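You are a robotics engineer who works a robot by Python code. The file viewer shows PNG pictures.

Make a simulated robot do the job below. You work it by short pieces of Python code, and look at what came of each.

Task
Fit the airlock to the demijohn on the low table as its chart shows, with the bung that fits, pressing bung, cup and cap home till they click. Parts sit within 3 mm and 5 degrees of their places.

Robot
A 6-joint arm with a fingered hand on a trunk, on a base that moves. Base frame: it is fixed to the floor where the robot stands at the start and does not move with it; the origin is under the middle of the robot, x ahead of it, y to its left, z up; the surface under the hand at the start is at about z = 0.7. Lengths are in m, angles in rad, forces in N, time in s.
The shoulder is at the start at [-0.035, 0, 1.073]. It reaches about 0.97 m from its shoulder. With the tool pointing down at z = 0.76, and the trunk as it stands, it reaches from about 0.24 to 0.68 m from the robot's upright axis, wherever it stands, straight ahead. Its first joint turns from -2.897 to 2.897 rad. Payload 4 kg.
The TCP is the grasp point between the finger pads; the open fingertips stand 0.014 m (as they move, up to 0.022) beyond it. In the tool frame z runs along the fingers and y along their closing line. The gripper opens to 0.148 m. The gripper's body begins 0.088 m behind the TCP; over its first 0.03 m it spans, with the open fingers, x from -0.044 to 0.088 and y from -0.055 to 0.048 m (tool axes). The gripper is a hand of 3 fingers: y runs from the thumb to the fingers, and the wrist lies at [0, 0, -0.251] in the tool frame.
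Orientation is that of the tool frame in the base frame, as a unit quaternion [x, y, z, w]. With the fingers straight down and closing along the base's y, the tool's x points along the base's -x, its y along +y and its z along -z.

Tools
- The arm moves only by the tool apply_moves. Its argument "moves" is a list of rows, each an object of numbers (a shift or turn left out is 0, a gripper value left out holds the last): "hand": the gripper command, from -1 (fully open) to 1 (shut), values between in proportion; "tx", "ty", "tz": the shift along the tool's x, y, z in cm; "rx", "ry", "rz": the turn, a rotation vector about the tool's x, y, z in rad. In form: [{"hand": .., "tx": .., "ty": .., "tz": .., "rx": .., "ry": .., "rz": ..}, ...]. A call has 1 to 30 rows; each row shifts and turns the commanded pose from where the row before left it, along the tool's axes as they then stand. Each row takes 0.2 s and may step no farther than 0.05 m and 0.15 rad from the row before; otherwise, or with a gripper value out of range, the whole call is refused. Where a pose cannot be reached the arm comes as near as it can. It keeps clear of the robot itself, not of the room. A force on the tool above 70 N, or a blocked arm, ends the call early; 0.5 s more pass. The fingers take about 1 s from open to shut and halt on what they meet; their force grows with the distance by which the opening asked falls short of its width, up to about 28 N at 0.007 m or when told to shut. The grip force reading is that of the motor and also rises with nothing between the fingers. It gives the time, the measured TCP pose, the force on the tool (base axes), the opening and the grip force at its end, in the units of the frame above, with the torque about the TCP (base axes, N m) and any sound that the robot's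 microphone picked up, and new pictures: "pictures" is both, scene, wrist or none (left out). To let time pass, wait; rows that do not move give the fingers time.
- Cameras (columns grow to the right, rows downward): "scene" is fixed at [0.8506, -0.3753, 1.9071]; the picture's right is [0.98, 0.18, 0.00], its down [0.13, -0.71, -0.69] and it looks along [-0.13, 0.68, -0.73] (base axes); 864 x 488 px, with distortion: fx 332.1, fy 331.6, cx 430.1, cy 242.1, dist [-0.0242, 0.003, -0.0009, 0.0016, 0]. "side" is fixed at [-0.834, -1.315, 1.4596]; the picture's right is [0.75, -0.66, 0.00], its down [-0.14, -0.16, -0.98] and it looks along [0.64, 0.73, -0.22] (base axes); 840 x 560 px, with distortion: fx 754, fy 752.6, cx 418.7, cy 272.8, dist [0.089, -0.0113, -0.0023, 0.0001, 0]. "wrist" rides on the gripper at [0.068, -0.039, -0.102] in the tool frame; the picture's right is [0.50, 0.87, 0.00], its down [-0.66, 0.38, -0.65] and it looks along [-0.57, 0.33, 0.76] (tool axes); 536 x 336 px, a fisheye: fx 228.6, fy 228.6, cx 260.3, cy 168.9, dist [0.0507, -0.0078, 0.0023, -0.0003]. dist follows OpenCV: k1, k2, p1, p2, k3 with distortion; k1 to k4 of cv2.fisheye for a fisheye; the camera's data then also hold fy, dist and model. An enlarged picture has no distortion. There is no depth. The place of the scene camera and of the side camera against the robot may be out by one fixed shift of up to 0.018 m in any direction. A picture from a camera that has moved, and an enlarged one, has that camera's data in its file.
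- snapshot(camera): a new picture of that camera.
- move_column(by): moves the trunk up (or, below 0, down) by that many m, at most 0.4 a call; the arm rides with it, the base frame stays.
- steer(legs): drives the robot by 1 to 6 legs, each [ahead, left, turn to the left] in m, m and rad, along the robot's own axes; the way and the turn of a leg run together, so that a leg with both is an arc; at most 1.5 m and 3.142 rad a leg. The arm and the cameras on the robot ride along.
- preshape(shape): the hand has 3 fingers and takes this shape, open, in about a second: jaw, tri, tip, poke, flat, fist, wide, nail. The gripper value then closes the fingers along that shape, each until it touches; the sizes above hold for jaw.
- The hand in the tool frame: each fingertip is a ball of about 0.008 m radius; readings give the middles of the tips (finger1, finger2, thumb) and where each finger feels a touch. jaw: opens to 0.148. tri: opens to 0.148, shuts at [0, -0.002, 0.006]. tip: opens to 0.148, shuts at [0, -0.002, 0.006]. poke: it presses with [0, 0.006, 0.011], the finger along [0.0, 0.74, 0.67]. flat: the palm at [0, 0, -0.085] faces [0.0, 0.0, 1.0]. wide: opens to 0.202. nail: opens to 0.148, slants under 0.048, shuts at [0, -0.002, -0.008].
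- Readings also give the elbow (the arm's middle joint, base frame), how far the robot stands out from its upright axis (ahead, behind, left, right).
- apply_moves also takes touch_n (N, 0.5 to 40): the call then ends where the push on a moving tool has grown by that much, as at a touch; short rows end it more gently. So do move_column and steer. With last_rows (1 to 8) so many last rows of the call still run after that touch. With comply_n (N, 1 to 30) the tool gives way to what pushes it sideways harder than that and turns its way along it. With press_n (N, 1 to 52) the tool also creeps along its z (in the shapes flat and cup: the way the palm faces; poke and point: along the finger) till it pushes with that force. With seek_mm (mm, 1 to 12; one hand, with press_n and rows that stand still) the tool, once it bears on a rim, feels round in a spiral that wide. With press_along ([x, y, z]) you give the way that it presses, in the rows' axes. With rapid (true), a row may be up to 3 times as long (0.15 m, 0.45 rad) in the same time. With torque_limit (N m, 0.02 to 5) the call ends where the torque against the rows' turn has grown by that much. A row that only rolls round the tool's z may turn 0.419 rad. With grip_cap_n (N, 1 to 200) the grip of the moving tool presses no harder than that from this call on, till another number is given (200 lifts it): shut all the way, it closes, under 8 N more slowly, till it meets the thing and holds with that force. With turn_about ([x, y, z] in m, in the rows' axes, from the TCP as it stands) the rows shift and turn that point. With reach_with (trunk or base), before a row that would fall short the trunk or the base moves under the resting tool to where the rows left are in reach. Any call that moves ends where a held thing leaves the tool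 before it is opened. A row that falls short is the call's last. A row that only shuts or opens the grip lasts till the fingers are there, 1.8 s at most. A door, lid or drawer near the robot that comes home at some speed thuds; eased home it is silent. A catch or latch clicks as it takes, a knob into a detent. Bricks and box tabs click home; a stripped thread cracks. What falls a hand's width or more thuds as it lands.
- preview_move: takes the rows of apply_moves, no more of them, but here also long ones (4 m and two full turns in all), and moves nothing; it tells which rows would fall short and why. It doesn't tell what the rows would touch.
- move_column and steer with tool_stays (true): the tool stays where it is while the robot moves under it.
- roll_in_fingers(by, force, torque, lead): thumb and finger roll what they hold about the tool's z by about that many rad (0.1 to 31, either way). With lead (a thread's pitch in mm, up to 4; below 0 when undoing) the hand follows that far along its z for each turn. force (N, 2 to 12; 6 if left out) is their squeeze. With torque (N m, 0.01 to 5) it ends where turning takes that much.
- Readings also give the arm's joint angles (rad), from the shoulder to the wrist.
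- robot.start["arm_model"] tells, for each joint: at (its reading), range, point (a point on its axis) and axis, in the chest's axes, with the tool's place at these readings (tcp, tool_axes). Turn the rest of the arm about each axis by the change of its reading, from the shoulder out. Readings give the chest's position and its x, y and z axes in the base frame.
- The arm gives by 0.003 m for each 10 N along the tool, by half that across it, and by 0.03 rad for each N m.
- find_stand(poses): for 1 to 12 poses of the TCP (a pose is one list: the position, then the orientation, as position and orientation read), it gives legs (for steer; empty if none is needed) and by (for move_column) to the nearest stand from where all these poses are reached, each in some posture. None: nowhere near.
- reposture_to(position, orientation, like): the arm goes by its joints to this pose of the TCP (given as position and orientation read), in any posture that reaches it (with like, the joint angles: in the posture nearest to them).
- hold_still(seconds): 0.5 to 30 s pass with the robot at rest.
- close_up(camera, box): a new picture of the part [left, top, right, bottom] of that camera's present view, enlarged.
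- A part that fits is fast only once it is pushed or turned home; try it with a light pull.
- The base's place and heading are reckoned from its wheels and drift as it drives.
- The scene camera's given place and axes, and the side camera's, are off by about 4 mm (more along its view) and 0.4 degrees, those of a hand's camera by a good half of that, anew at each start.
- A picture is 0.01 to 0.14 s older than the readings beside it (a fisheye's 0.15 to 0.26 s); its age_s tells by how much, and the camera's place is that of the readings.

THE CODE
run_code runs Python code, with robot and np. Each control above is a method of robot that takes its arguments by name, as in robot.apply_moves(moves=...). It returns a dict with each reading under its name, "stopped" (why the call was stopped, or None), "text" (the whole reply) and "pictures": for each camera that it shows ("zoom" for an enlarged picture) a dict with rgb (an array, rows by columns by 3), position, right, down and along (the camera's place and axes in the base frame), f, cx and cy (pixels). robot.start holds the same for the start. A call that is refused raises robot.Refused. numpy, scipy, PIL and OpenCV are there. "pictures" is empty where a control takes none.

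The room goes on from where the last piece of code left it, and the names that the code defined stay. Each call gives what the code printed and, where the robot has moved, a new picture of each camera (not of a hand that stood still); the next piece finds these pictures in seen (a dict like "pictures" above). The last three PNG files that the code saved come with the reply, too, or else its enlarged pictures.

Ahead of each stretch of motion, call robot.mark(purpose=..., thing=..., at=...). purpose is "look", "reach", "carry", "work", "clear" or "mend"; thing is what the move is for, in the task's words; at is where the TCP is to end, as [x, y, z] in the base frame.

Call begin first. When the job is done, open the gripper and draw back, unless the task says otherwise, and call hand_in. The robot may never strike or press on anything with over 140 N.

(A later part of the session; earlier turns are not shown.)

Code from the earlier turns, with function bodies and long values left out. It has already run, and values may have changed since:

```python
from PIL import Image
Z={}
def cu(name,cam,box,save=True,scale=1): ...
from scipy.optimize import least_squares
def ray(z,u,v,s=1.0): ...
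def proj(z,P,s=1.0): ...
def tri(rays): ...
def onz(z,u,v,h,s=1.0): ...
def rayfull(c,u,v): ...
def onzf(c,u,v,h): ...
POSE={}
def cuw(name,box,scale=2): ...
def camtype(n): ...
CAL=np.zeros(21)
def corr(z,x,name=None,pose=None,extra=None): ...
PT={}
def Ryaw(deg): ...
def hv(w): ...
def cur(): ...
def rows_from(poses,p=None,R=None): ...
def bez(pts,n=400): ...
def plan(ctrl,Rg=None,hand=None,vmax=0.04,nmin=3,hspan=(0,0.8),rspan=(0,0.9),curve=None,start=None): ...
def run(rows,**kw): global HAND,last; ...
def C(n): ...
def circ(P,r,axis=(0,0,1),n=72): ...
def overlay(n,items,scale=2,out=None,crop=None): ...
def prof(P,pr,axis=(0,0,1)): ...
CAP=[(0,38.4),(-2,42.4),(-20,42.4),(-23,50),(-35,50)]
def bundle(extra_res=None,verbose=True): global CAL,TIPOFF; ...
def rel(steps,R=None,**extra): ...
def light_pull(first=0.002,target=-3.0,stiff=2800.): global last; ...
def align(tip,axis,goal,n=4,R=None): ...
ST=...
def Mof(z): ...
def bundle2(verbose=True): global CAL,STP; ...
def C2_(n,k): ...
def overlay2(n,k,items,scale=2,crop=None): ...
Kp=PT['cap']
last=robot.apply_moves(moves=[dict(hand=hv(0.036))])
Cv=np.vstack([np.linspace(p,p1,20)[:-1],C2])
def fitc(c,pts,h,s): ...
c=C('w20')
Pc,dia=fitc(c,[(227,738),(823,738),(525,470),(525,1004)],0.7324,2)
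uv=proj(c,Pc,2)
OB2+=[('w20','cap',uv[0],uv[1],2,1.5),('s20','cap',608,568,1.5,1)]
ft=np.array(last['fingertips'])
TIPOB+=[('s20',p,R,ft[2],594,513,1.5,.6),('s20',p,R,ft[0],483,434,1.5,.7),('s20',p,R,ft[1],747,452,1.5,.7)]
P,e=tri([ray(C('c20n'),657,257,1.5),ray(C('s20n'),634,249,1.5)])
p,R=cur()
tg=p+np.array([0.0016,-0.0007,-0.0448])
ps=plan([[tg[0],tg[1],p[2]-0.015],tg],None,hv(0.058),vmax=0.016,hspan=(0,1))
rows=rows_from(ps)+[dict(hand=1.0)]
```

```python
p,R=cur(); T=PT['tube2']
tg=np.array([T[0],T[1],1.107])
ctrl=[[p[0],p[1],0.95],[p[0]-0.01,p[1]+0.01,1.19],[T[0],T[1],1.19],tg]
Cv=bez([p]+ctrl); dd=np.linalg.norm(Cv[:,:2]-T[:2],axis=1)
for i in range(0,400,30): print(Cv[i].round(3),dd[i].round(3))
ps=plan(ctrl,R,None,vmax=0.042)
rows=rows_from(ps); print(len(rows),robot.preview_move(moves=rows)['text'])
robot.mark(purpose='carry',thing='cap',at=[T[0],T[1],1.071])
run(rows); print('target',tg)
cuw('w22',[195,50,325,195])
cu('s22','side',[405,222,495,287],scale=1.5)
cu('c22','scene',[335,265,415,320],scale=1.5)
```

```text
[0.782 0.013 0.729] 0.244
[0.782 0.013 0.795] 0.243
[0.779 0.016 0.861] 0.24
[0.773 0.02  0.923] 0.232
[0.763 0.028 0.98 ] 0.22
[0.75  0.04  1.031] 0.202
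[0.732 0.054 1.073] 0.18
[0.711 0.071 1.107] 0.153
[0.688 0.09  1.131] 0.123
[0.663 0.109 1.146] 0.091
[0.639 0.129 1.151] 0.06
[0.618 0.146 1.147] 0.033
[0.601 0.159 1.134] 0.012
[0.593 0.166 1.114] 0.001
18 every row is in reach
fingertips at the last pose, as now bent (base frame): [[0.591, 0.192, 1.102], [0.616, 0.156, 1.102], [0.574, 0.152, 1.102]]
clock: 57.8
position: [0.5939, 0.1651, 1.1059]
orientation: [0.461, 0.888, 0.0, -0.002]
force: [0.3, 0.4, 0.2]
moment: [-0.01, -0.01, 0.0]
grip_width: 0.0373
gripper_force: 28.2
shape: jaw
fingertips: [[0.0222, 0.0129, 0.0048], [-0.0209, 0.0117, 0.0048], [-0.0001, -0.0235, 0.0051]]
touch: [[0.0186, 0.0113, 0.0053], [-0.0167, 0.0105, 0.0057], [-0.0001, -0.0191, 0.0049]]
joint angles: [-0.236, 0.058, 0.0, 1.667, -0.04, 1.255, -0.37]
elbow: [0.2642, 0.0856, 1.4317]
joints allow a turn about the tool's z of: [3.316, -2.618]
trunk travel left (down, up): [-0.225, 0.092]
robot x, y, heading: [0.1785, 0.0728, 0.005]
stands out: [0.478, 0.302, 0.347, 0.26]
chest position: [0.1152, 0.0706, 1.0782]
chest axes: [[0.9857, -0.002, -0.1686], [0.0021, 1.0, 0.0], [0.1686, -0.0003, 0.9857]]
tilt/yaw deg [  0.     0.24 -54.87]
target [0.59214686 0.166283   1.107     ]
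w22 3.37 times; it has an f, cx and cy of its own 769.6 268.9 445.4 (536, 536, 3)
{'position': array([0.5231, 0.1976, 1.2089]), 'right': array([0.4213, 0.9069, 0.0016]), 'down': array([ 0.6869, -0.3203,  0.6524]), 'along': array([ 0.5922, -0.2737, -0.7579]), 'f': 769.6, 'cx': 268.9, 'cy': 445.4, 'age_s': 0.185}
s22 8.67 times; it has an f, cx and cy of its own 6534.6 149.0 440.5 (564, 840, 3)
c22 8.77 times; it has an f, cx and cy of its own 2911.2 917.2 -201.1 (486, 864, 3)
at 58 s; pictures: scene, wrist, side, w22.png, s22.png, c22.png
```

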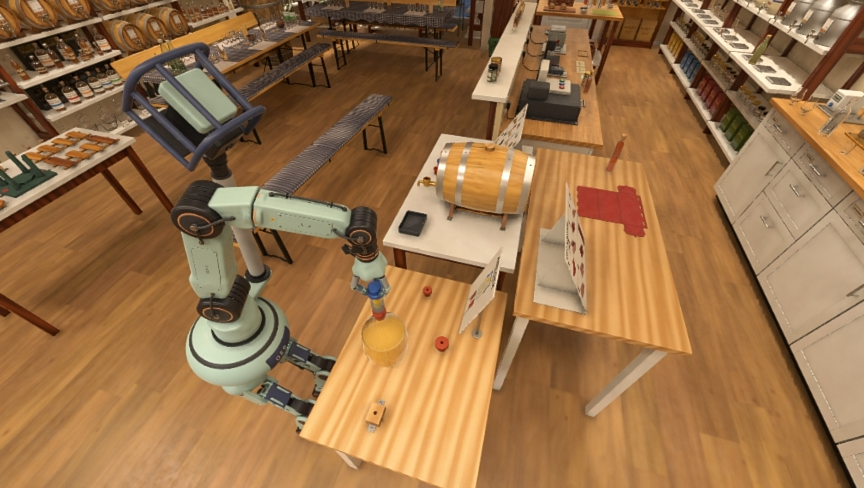

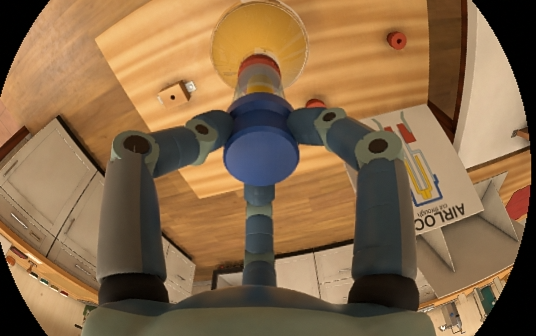

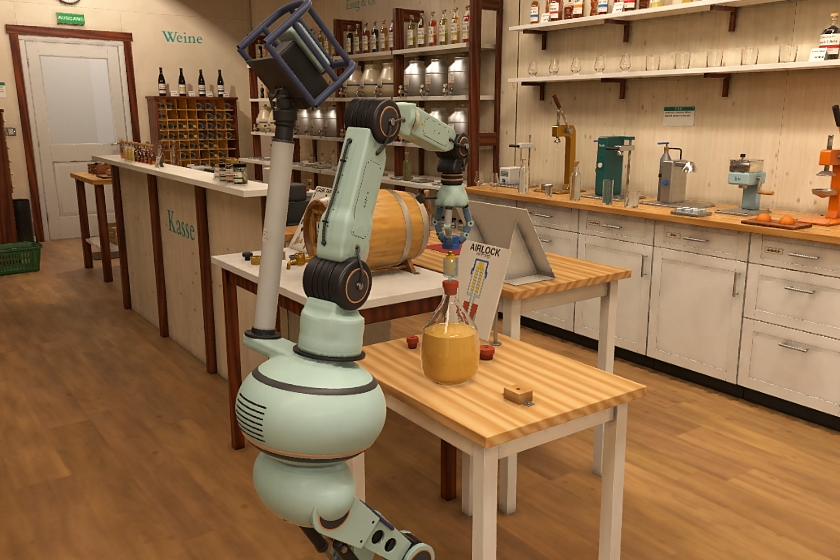

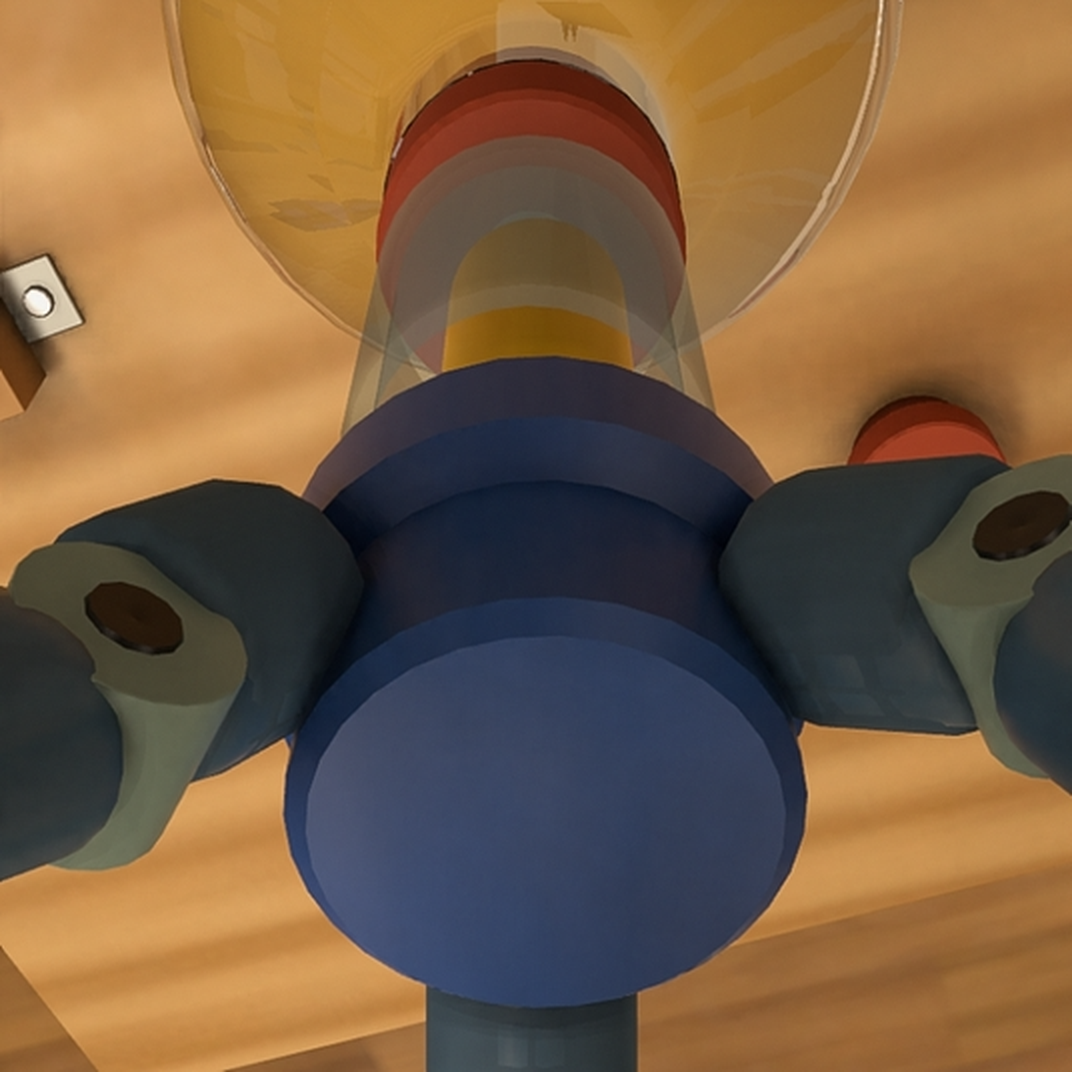

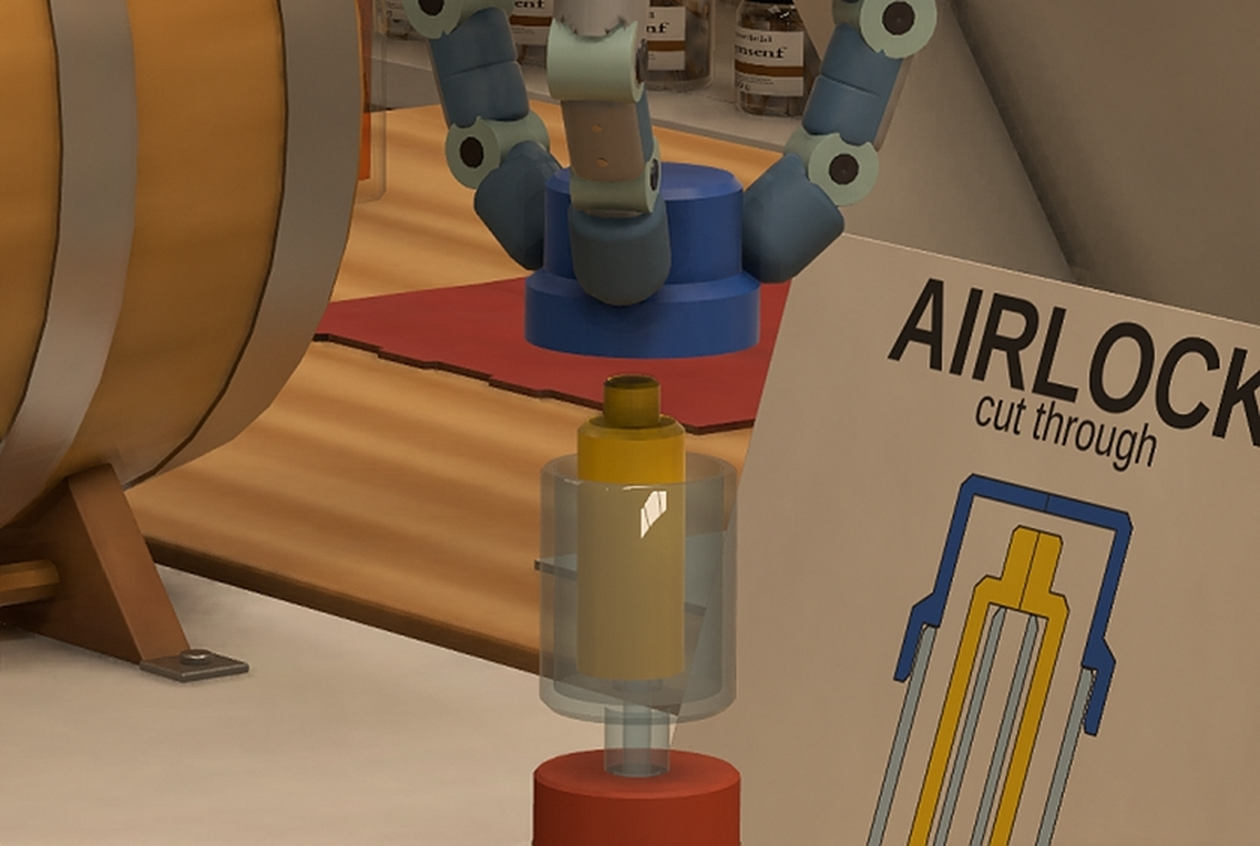

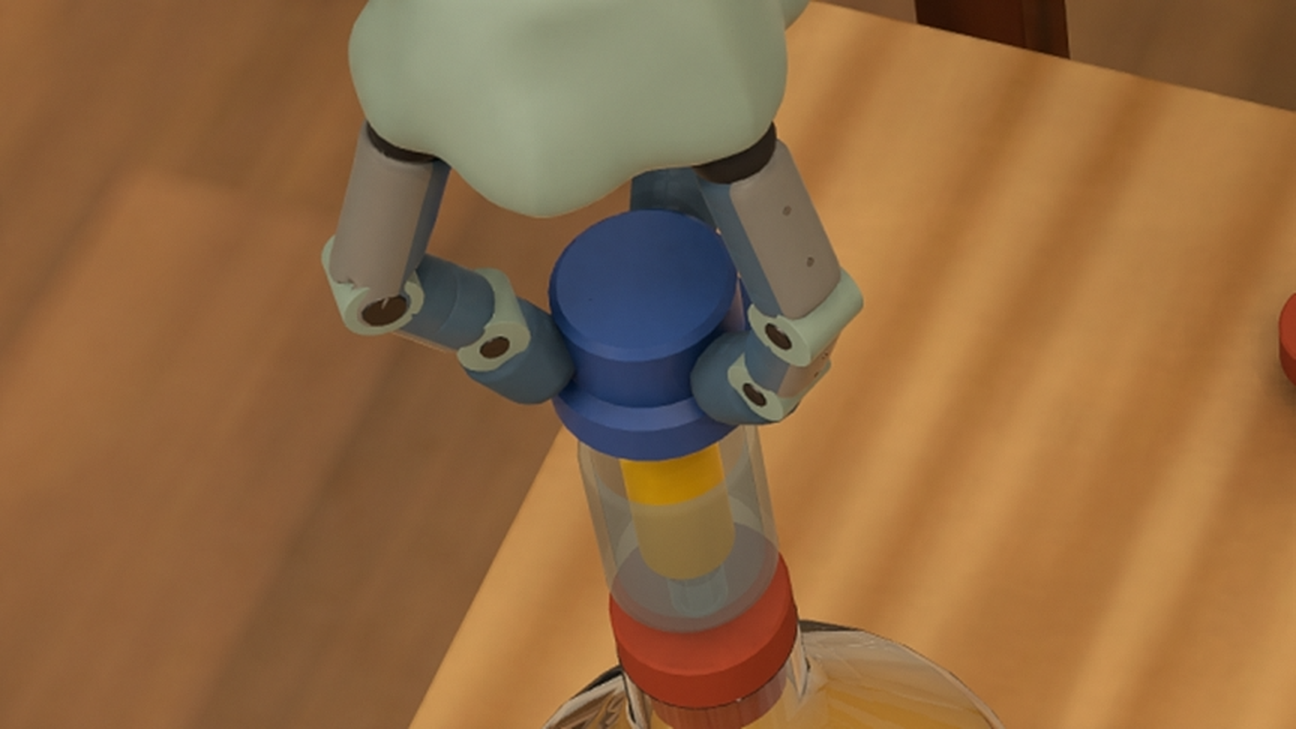

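```python
def cdist(c,P,ax,dz,dia,uv,s):
    q=proj(c,circ(P+ax*dz/1000,dia/2000,ax,360),s); a_,b_=q[:-1],q[1:]; d=b_-a_
    t=np.clip(((uv-a_)*d).sum(1)/(d*d).sum(1),0,1); e=uv-(a_+t[:,None]*d); i=np.argmin((e*e).sum(1))
    return (e[i,0]*d[i,1]-e[i,1]*d[i,0])/np.linalg.norm(d[i])/s
capE=[('w22',2,0,38.4,[(307,822),(786,820),(546,635),(546,1007)]),('w22',2,-2,42,[(546,597),(285,795),(807,797)]),('w22',2,-20,42,[(544,480)]),('w22',2,-23,49.8,[(541,418)]),
      ('w22',2,-35,49.8,[(539,356),(340,438),(740,440)]),
      ('s22',1.5,-35,49.8,[(525,338),(760,340),(642,359)]),('s22',1.5,-2,42,[(545,185),(743,187)]),('s22',1.5,0,38.4,[(644,163)]),
      ('c22',1.5,0,38.4,[(644,209),(556,285),(730,275),(645,346)]),('c22',1.5,-35,49.8,[(655,461)])]
bungE=[('w22',2,-1,44.3,[(376,255),(686,250),(531,97)]),('w22',2,-16,44.3,[(531,60)])]
def fitcap(capE,bungE,wname,P0):
    def f(x):
        P=x[:3]; ax=np.array([x[3],x[4],1]); ax/=np.linalg.norm(ax); out=[]
        cam=lambda n: corr(Z[n],CAL,extra=x[5:11]) if n==wname else C(n)
        for n,s,dz,dia,pts in capE:
            for uv in pts: out.append(cdist(cam(n),P,ax,dz,dia,np.array(uv,float),s)/(1.5 if n==wname else 1))
        for n,s,dz,dia,pts in bungE:
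            for uv in pts: out.append(cdist(cam(n),PT['hole'],np.array([0,0,1.]),dz,dia,np.array(uv,float),s))
        return np.array(out+list(x[5:11]/([.001]*3+[.0015]*3)))
    s=least_squares(f,np.r_[P0,np.zeros(8)],x_scale=1e-3); print(s.fun.round(1))
    ax=np.array([s.x[3],s.x[4],1]); ax/=np.linalg.norm(ax); sd=np.sqrt(np.diag(np.linalg.inv(s.jac.T@s.jac)))
    return s.x[:3],ax,sd
Pc,ax,sd=fitcap(capE,bungE,'w22',cur()[0]+[0,0,.006])
rim=PT['tube2']-[0,0,.006]; cb=Pc-ax*0.035
print(Pc,'tilt',np.degrees(ax[:2]),'sd',sd[:5]*1000,'bottom->rim',(rim-cb)*1000)
print('cup rim in side',proj(C('s22'),rim,1.5))
overlay('c22',prof(Pc,CAP,ax)+prof(rim,[(0,42.2)]),3,crop=(950,350,1700,1300))
```

```text
[ 0.2  0.8  0.4 -0.1 -0.1 -0.4  0.1 -0.2 -0.1 -0.6 -0.2 -0.6  0.4 -0.7
 -0.5  0.5 -0.3 -0.1 -0.4  0.3 -0.6  1.2  0.2  0.4 -0.5  2.9 -1.6 -1.2
  0.6  0.5 -0.2  1.   0. ]
[0.5936946  0.16690758 1.11339234] tilt [1.24319531 0.87704311] sd [0.16020129 0.17692232 0.18904001 5.92884441 6.73402815] bottom->rim [ -0.78831949  -0.08882297 -27.95301238]
cup rim in side [638.47513543 468.7698011 ]
at 58 s; pictures: c22_ov.png
```

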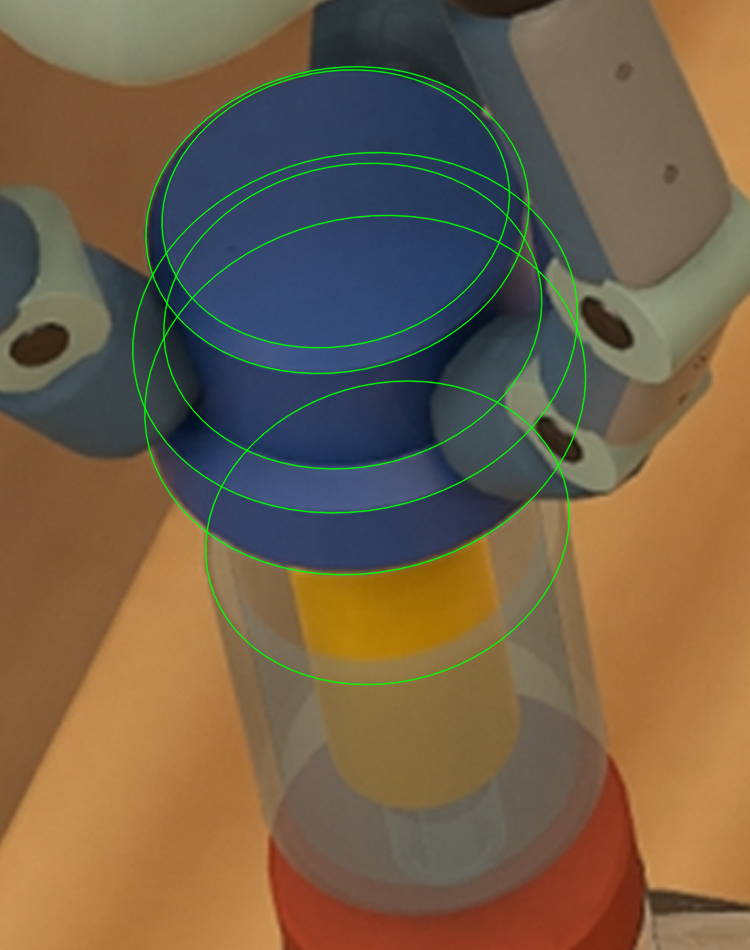

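```python
ps,R=align(cb,ax,rim+[0,0,0.003],4)
run(rows_from(ps,p=cur()[0],R=R))
cuw('w23',[195,50,325,195])
cu('s23','side',[405,228,495,293],scale=1.5)
cu('c23','scene',[335,270,415,325],scale=1.5)
```

```text
clock: 58.9
position: [0.5938, 0.1645, 1.0817]
orientation: [0.461, 0.887, 0.011, 0.004]
force: [0.2, 0.6, -0.4]
moment: [0.01, -0.01, -0.02]
grip_width: 0.0373
gripper_force: 28.3
shape: jaw
fingertips: [[0.0222, 0.0129, 0.0048], [-0.0209, 0.0117, 0.0048], [-0.0001, -0.0235, 0.0051]]
touch: [[0.0186, 0.0117, 0.0048], [-0.0172, 0.0117, 0.006], [0.0001, -0.0189, 0.0051]]
joint angles: [-0.229, 0.058, 0.0, 1.74, -0.03, 1.159, -0.379]
elbow: [0.262, 0.0857, 1.4308]
joints allow a turn about the tool's z of: [3.316, -2.618]
trunk travel left (down, up): [-0.225, 0.092]
robot x, y, heading: [0.1785, 0.0728, 0.005]
stands out: [0.477, 0.302, 0.347, 0.26]
chest position: [0.1153, 0.0706, 1.0782]
chest axes: [[0.9857, -0.0021, -0.1687], [0.0021, 1.0, 0.0], [0.1687, -0.0003, 0.9857]]
tilt/yaw deg [  1.31  -0.48 -54.92]
w23 3.37 times; it has an f, cx and cy of its own 769.6 268.9 445.4 (536, 536, 3)
{'position': array([0.5207, 0.1957, 1.1821]), 'right': array([0.4196, 0.9075, 0.0205]), 'down': array([ 0.6761, -0.3275,  0.66  ]), 'along': array([ 0.6056, -0.2631, -0.751 ]), 'f': 769.6, 'cx': 268.9, 'cy': 445.4, 'age_s': 0.189}
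s23 8.67 times; it has an f, cx and cy of its own 6534.6 149.0 388.5 (564, 840, 3)
c23 8.75 times; it has an f, cx and cy of its own 2906.7 916.5 -244.4 (486, 864, 3)
at 59 s; pictures: scene, wrist, side, w23.png, s23.png, c23.png
```

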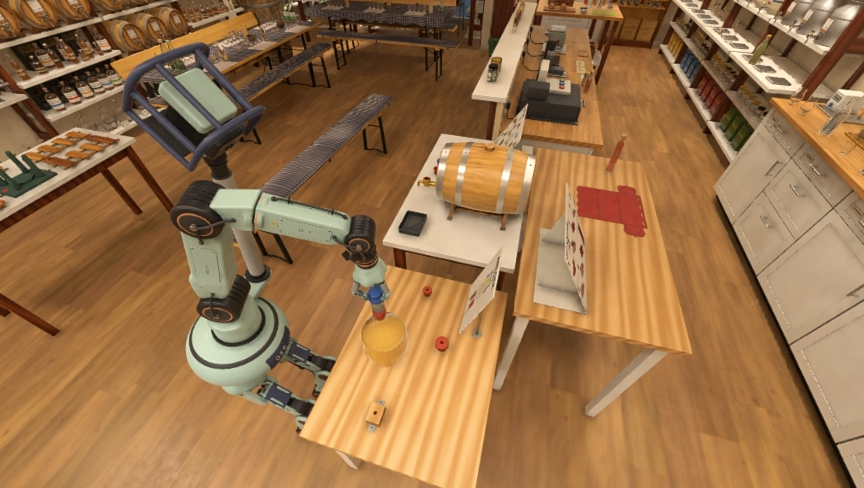

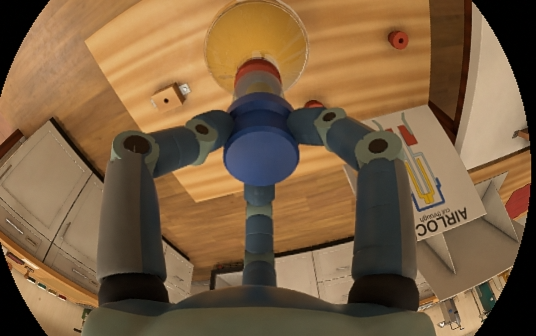

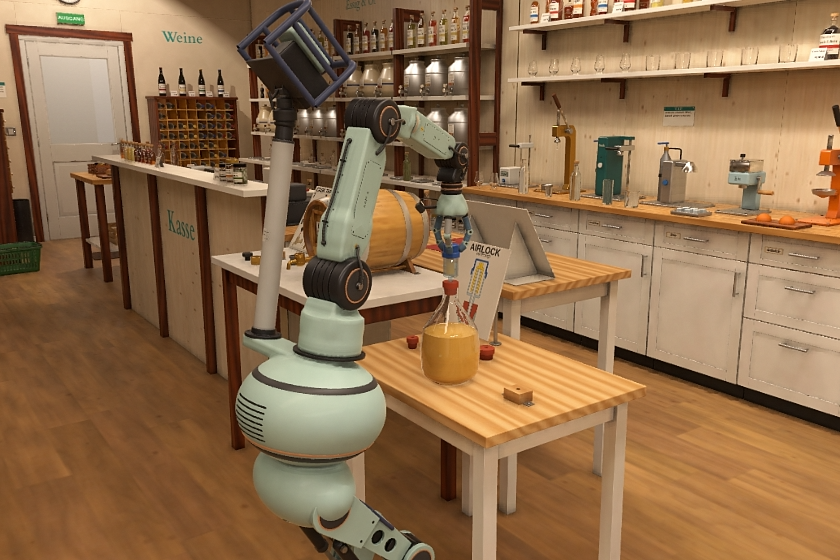

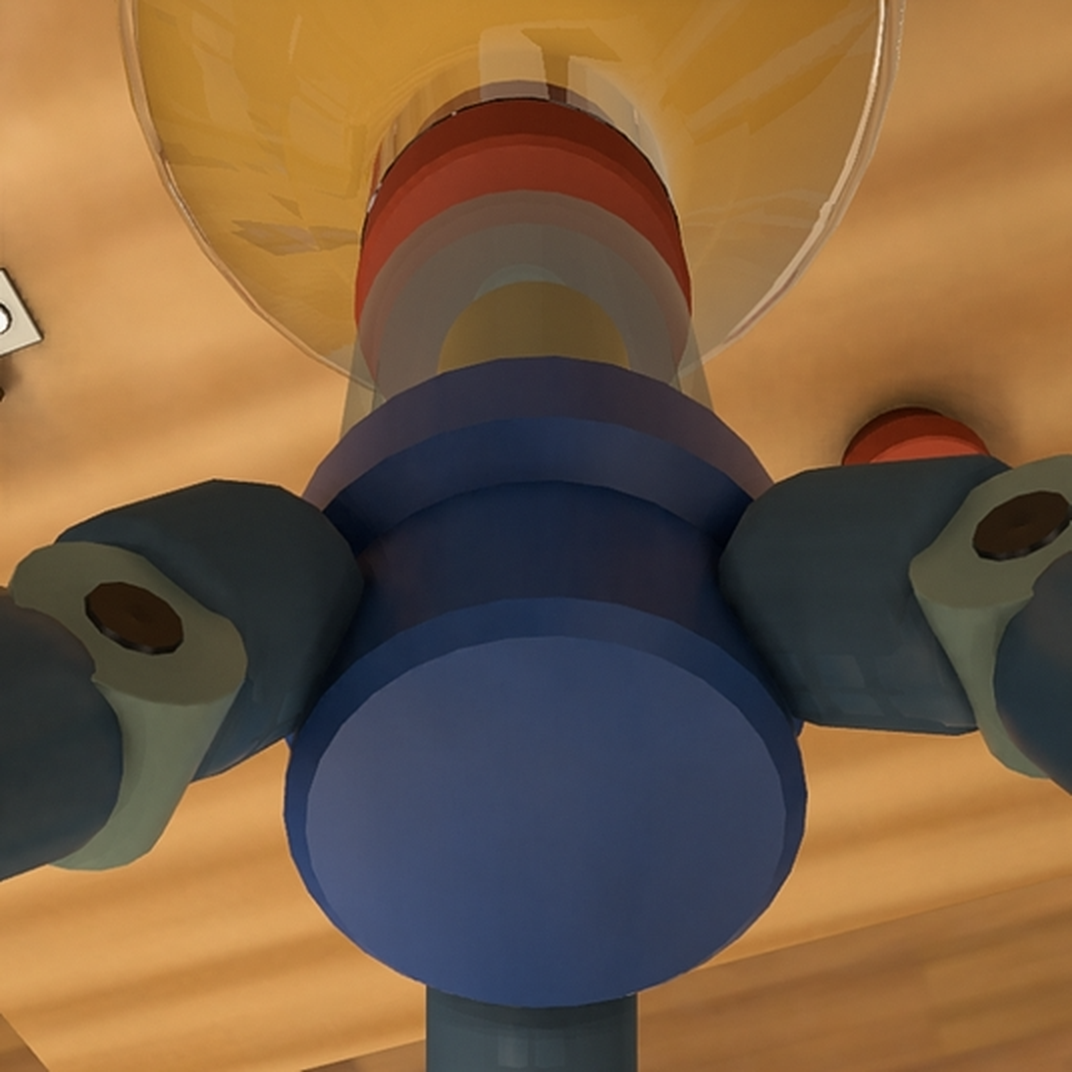

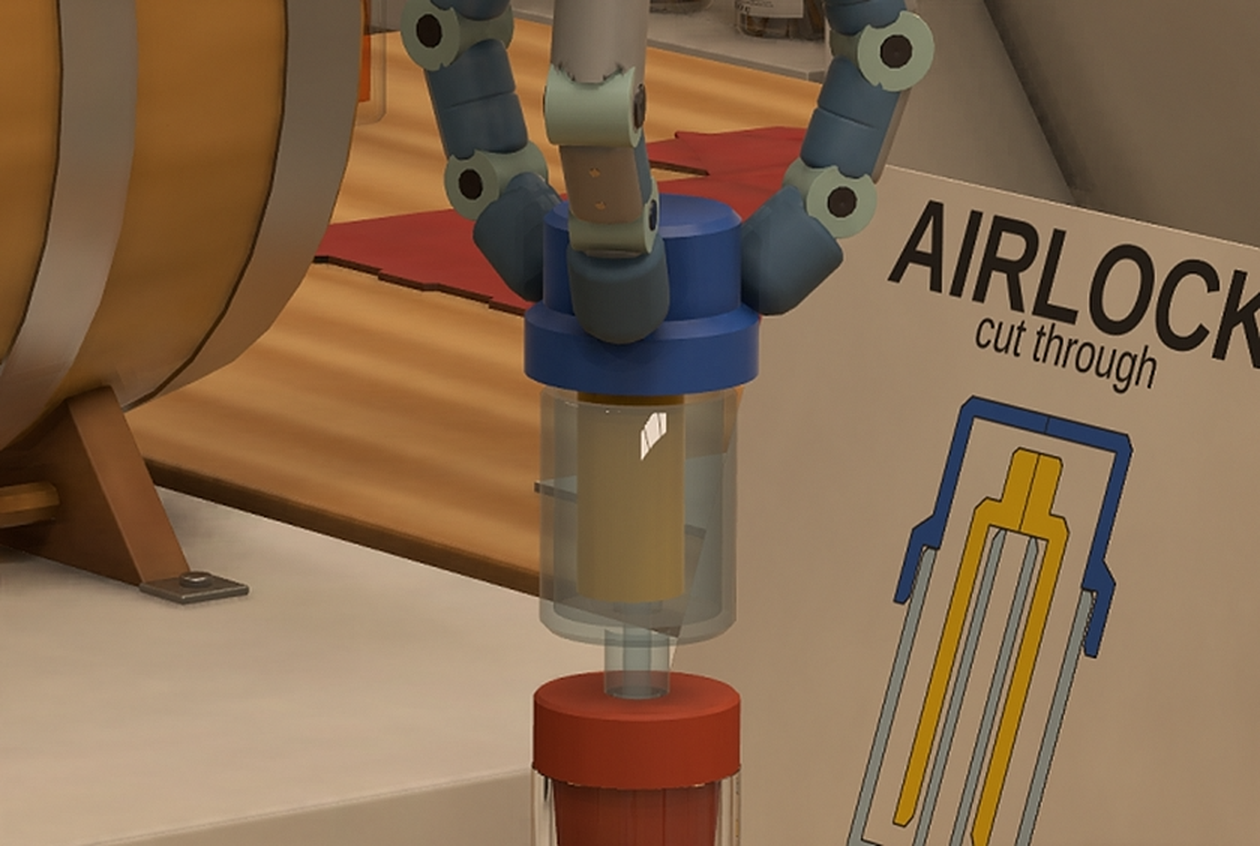

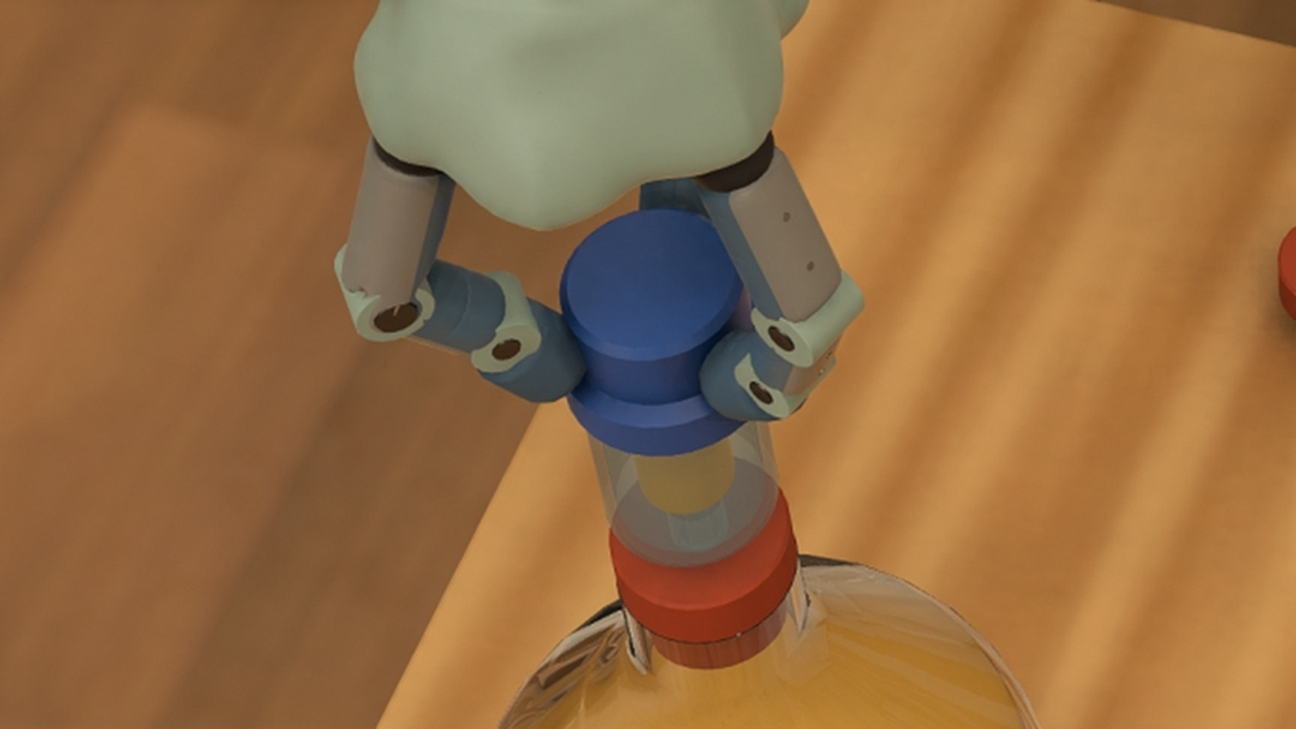

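```python
capE2=[(('w23',)+e[1:]) for e in capE if e[0]=='w22']+[
      ('s23',1.5,-35,49.8,[(524,372),(760,374),(642,395)]),('s23',1.5,-2,42,[(544,219),(742,221)]),('s23',1.5,0,38.4,[(644,193)]),
      ('c23',1.5,0,38.4,[(653,209),(567,285),(738,272),(654,346)]),('c23',1.5,-35,49.8,[(664,456)])]
bungE2=[('w23',2,-1,44.3,[(356,315),(692,312),(524,144)]),('w23',2,-16,44.3,[(524,99)])]
Pc,ax,sd=fitcap(capE2,bungE2,'w23',cur()[0]+[0,0,.006]); cb=Pc-ax*0.035; d=rim-cb
print('tilt',np.degrees(ax[:2]),'bottom->rim',d*1000)
if np.linalg.norm(d[:2])<0.002:
    RC=cur()[1]
    steps=[[d[0]*.7,d[1]*.7,-.0005],[d[0]*.3,d[1]*.3,-.002]]+[[0,0,-.003]]*3+[[0,0,-.0015]]
    run(rel(steps,R=RC),touch_n=6)
    cu('s24','side',[405,228,495,293],scale=1.5)
```

```text
[ 0.3  0.9  0.1  0.1 -0.4 -0.3  0.2 -0.3 -0.2 -0.5 -0.2 -0.4 -0.3 -1.1
  0.2  0.2 -0.2 -1.1  0.   0.7 -1.3  0.8  0.1  1.2  0.   3.5 -1.8 -1.2
  0.3  2.3 -0.4  1.  -0. ]
tilt [0.27563416 0.0579742 ] bottom->rim [-0.59728218  0.21505129 -3.94299985]
clock: 60.5
position: [0.5914, 0.1654, 1.0717]
orientation: [0.461, 0.887, 0.011, 0.005]
force: [-0.4, -1.4, 3.8]
moment: [-0.1, 0.0, 0.02]
grip_width: 0.0373
gripper_force: 28.7
shape: jaw
fingertips: [[0.0222, 0.0129, 0.0048], [-0.0209, 0.0117, 0.0048], [-0.0001, -0.0235, 0.0051]]
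touch: [[0.0194, 0.0113, 0.0048], [-0.0174, 0.0115, 0.0064], [0.0002, -0.0189, 0.0044]]
joint angles: [-0.23, 0.063, 0.0, 1.768, -0.033, 1.124, -0.375]
elbow: [0.2653, 0.0825, 1.4296]
joints allow a turn about the tool's z of: [3.316, -2.618]
trunk travel left (down, up): [-0.225, 0.092]
robot x, y, heading: [0.1785, 0.0728, 0.005]
stands out: [0.475, 0.302, 0.347, 0.26]
chest position: [0.115, 0.0703, 1.0783]
chest axes: [[0.9857, -0.0021, -0.1684], [0.0021, 1.0, 0.0002], [0.1684, -0.0005, 0.9857]]
tilt/yaw deg [  1.31  -0.6  -54.92]
s24 8.67 times; it has an f, cx and cy of its own 6534.6 149.0 388.5 (564, 840, 3)
at 60 s; pictures: scene, wrist, side, s24.png
```

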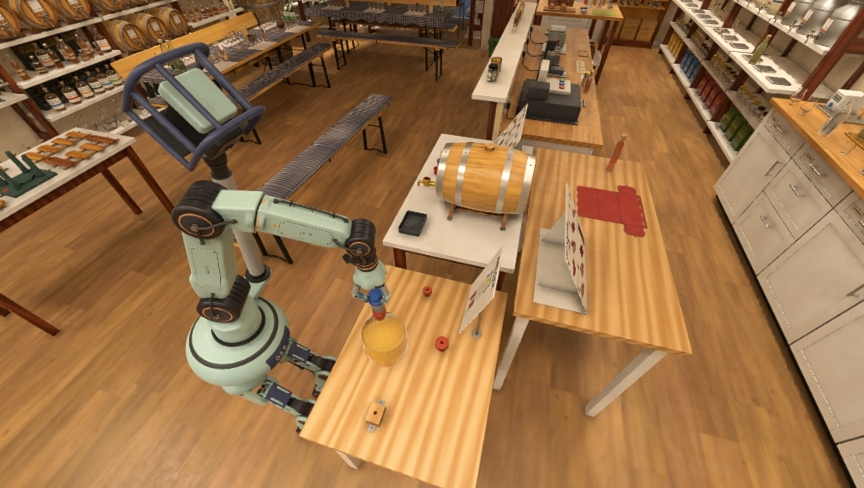

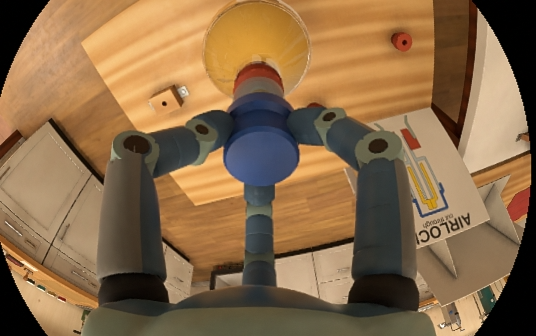

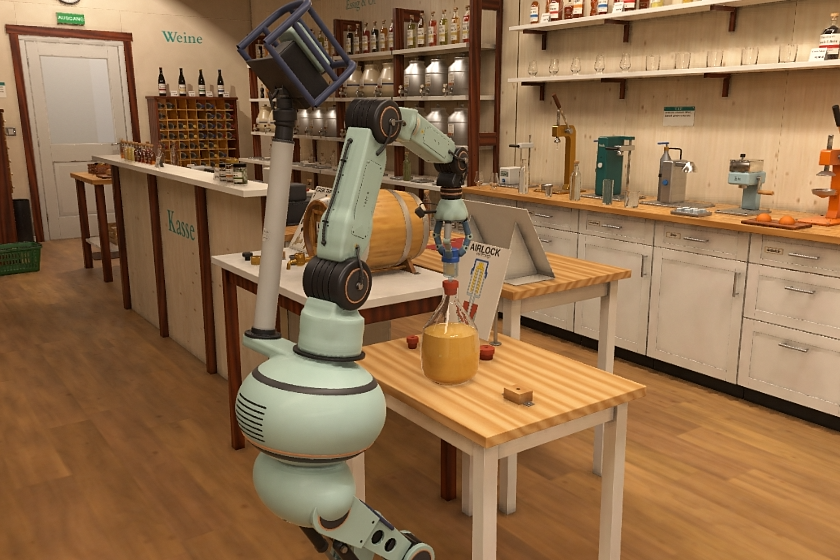

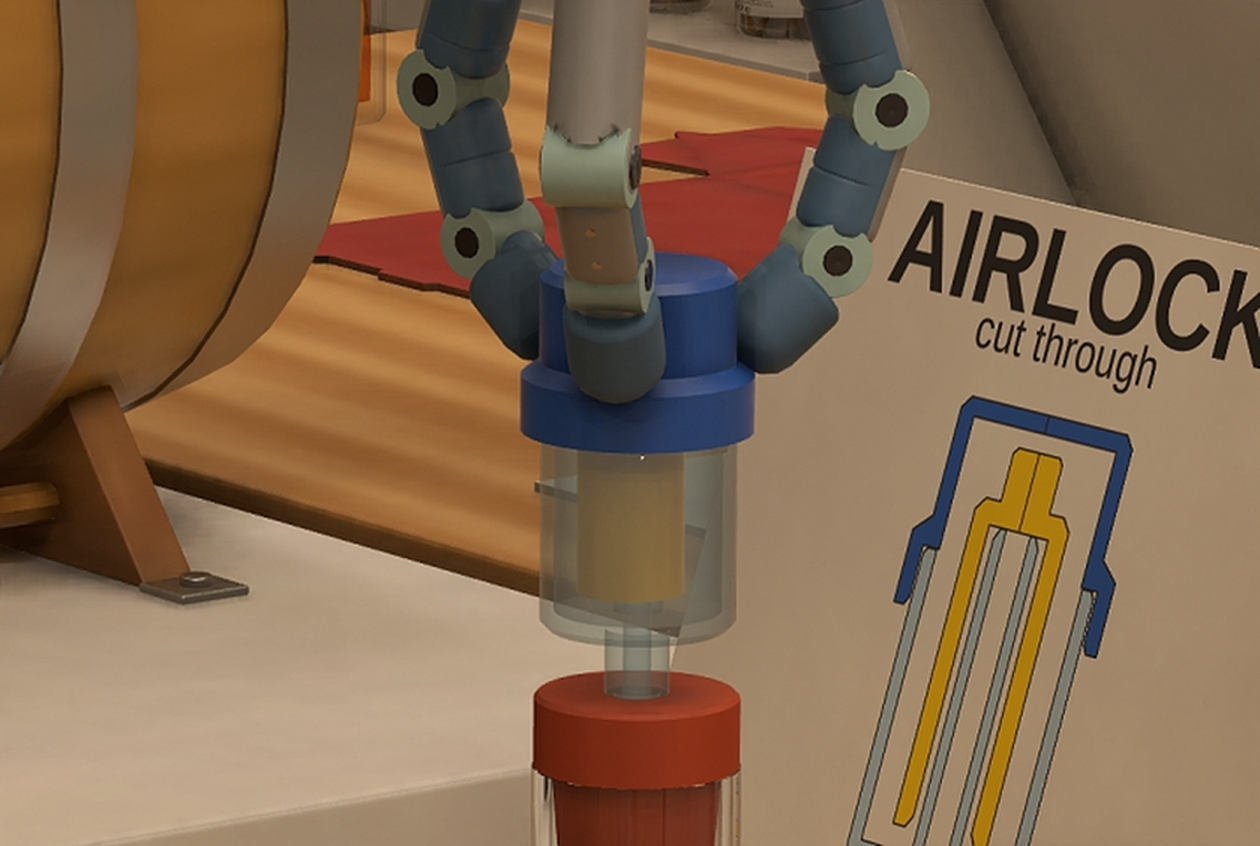

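```python
robot.mark(purpose='work',thing='cap: press home',at=[0.5914,0.1652,1.069])
run(rel([[-.0001,-.0003,0]]+[[0,0,0]]*3,R=RC),press_n=15)
cu('s25','side',[405,228,495,293],scale=1.5)
```

```text
clock: 61.4
position: [0.5927, 0.1649, 1.0691]
orientation: [0.461, 0.887, 0.012, 0.009]
force: [1.6, -1.0, 13.4]
mean force: [1.59, -0.55, 12.15]
moment: [-0.03, -0.01, -0.01]
grip_width: 0.0376
gripper_force: 27.7
shape: jaw
fingertips: [[0.0222, 0.0129, 0.0048], [-0.0209, 0.0117, 0.0048], [-0.0001, -0.0235, 0.0051]]
touch: [[0.0191, 0.0113, 0.0055], [-0.0184, 0.0106, 0.0066], [-0.0002, -0.0198, 0.0048]]
joint angles: [-0.229, 0.061, 0.0, 1.777, -0.033, 1.112, -0.375]
elbow: [0.2638, 0.0822, 1.4299]
joints allow a turn about the tool's z of: [3.316, -2.618]
trunk travel left (down, up): [-0.225, 0.092]
robot x, y, heading: [0.1785, 0.0728, 0.005]
stands out: [0.475, 0.303, 0.347, 0.26]
chest position: [0.1148, 0.0705, 1.0786]
chest axes: [[0.9858, -0.002, -0.1681], [0.0021, 1.0, 0.0002], [0.1681, -0.0005, 0.9858]]
heard: snap
tilt/yaw deg [  1.43  -1.07 -54.92]
s25 8.67 times; it has an f, cx and cy of its own 6534.6 149.0 388.5 (564, 840, 3)
at 61 s; pictures: scene, wrist, side, s25.png
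```

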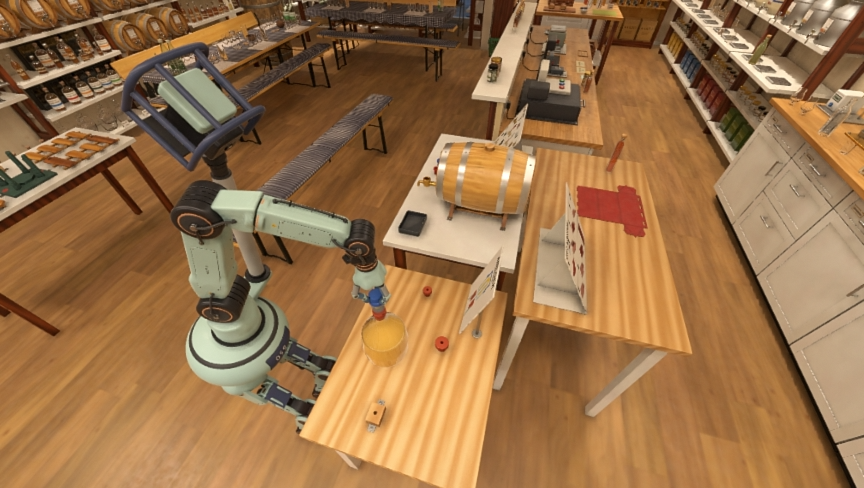

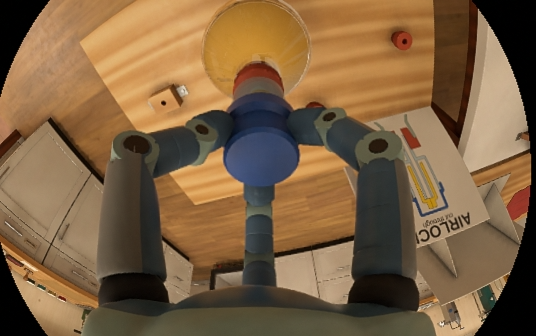

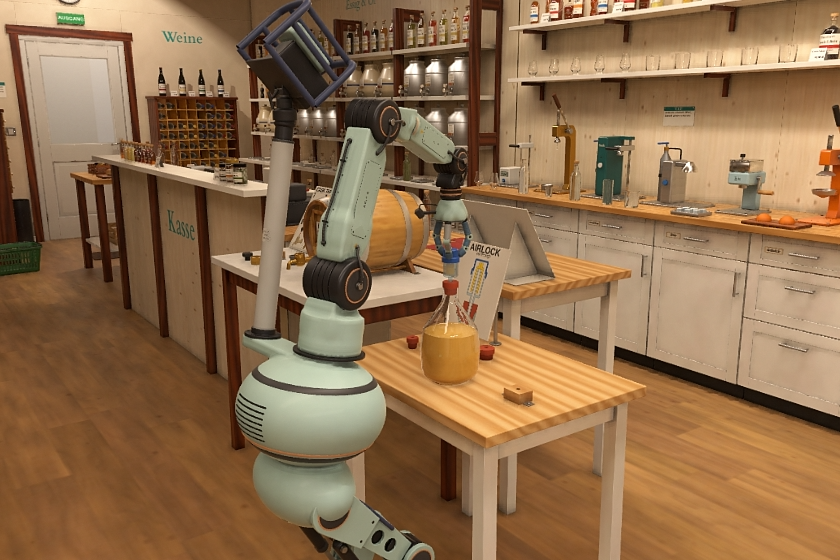

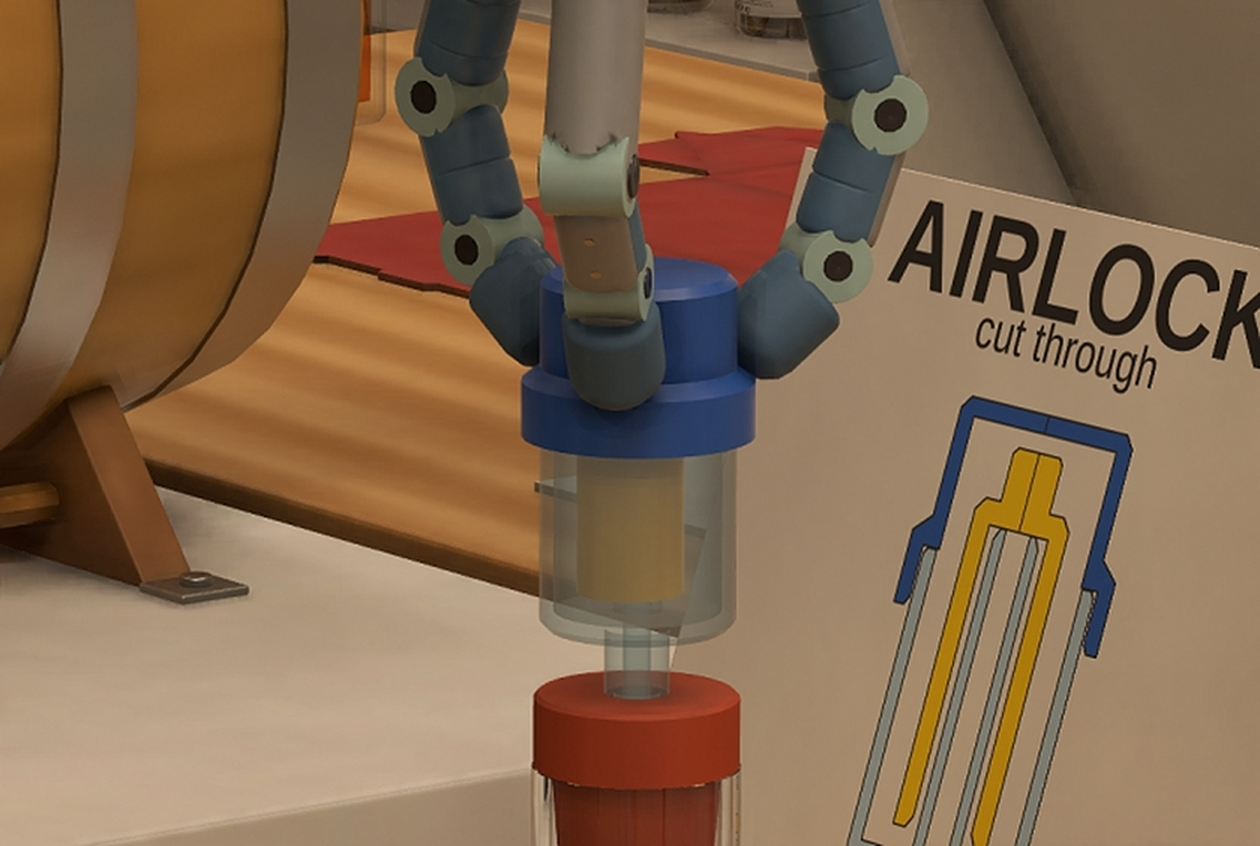

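```python
robot.mark(purpose='work',thing='cap: light pull',at=[0.5925,0.165,1.071])
run(rel([[0,0,.003],[0,0,.0028],[0,0,.0015],[0,0,0],[0,0,0]],R=RC))
cu('s26','side',[405,228,495,293],scale=1.5)
```

```text
clock: 62.5
position: [0.5923, 0.1653, 1.0687]
orientation: [0.461, 0.887, 0.01, 0.006]
force: [0.9, -2.1, -5.2]
mean force: [0.5, -1.9, -4.39]
moment: [-0.1, 0.04, 0.02]
grip_width: 0.0371
gripper_force: 28.3
shape: jaw
fingertips: [[0.0222, 0.0129, 0.0048], [-0.0209, 0.0117, 0.0048], [-0.0001, -0.0235, 0.0051]]
touch: [[0.0185, 0.0112, 0.0052], [-0.0166, 0.0109, 0.0044], [0.0005, -0.0199, 0.0054]]
joint angles: [-0.23, 0.063, 0.0, 1.77, -0.035, 1.122, -0.374]
elbow: [0.2638, 0.0822, 1.4299]
joints allow a turn about the tool's z of: [3.316, -2.618]
trunk travel left (down, up): [-0.225, 0.092]
robot x, y, heading: [0.1785, 0.0728, 0.005]
stands out: [0.475, 0.302, 0.347, 0.26]
chest position: [0.1148, 0.0693, 1.0774]
chest axes: [[0.9856, -0.0021, -0.1689], [0.0021, 1.0, 0.0002], [0.1689, -0.0005, 0.9856]]
tilt/yaw deg [  1.19  -0.71 -54.92]
s26 8.67 times; it has an f, cx and cy of its own 6534.6 149.0 388.5 (564, 840, 3)
at 63 s; pictures: scene, wrist, side, s26.png
```

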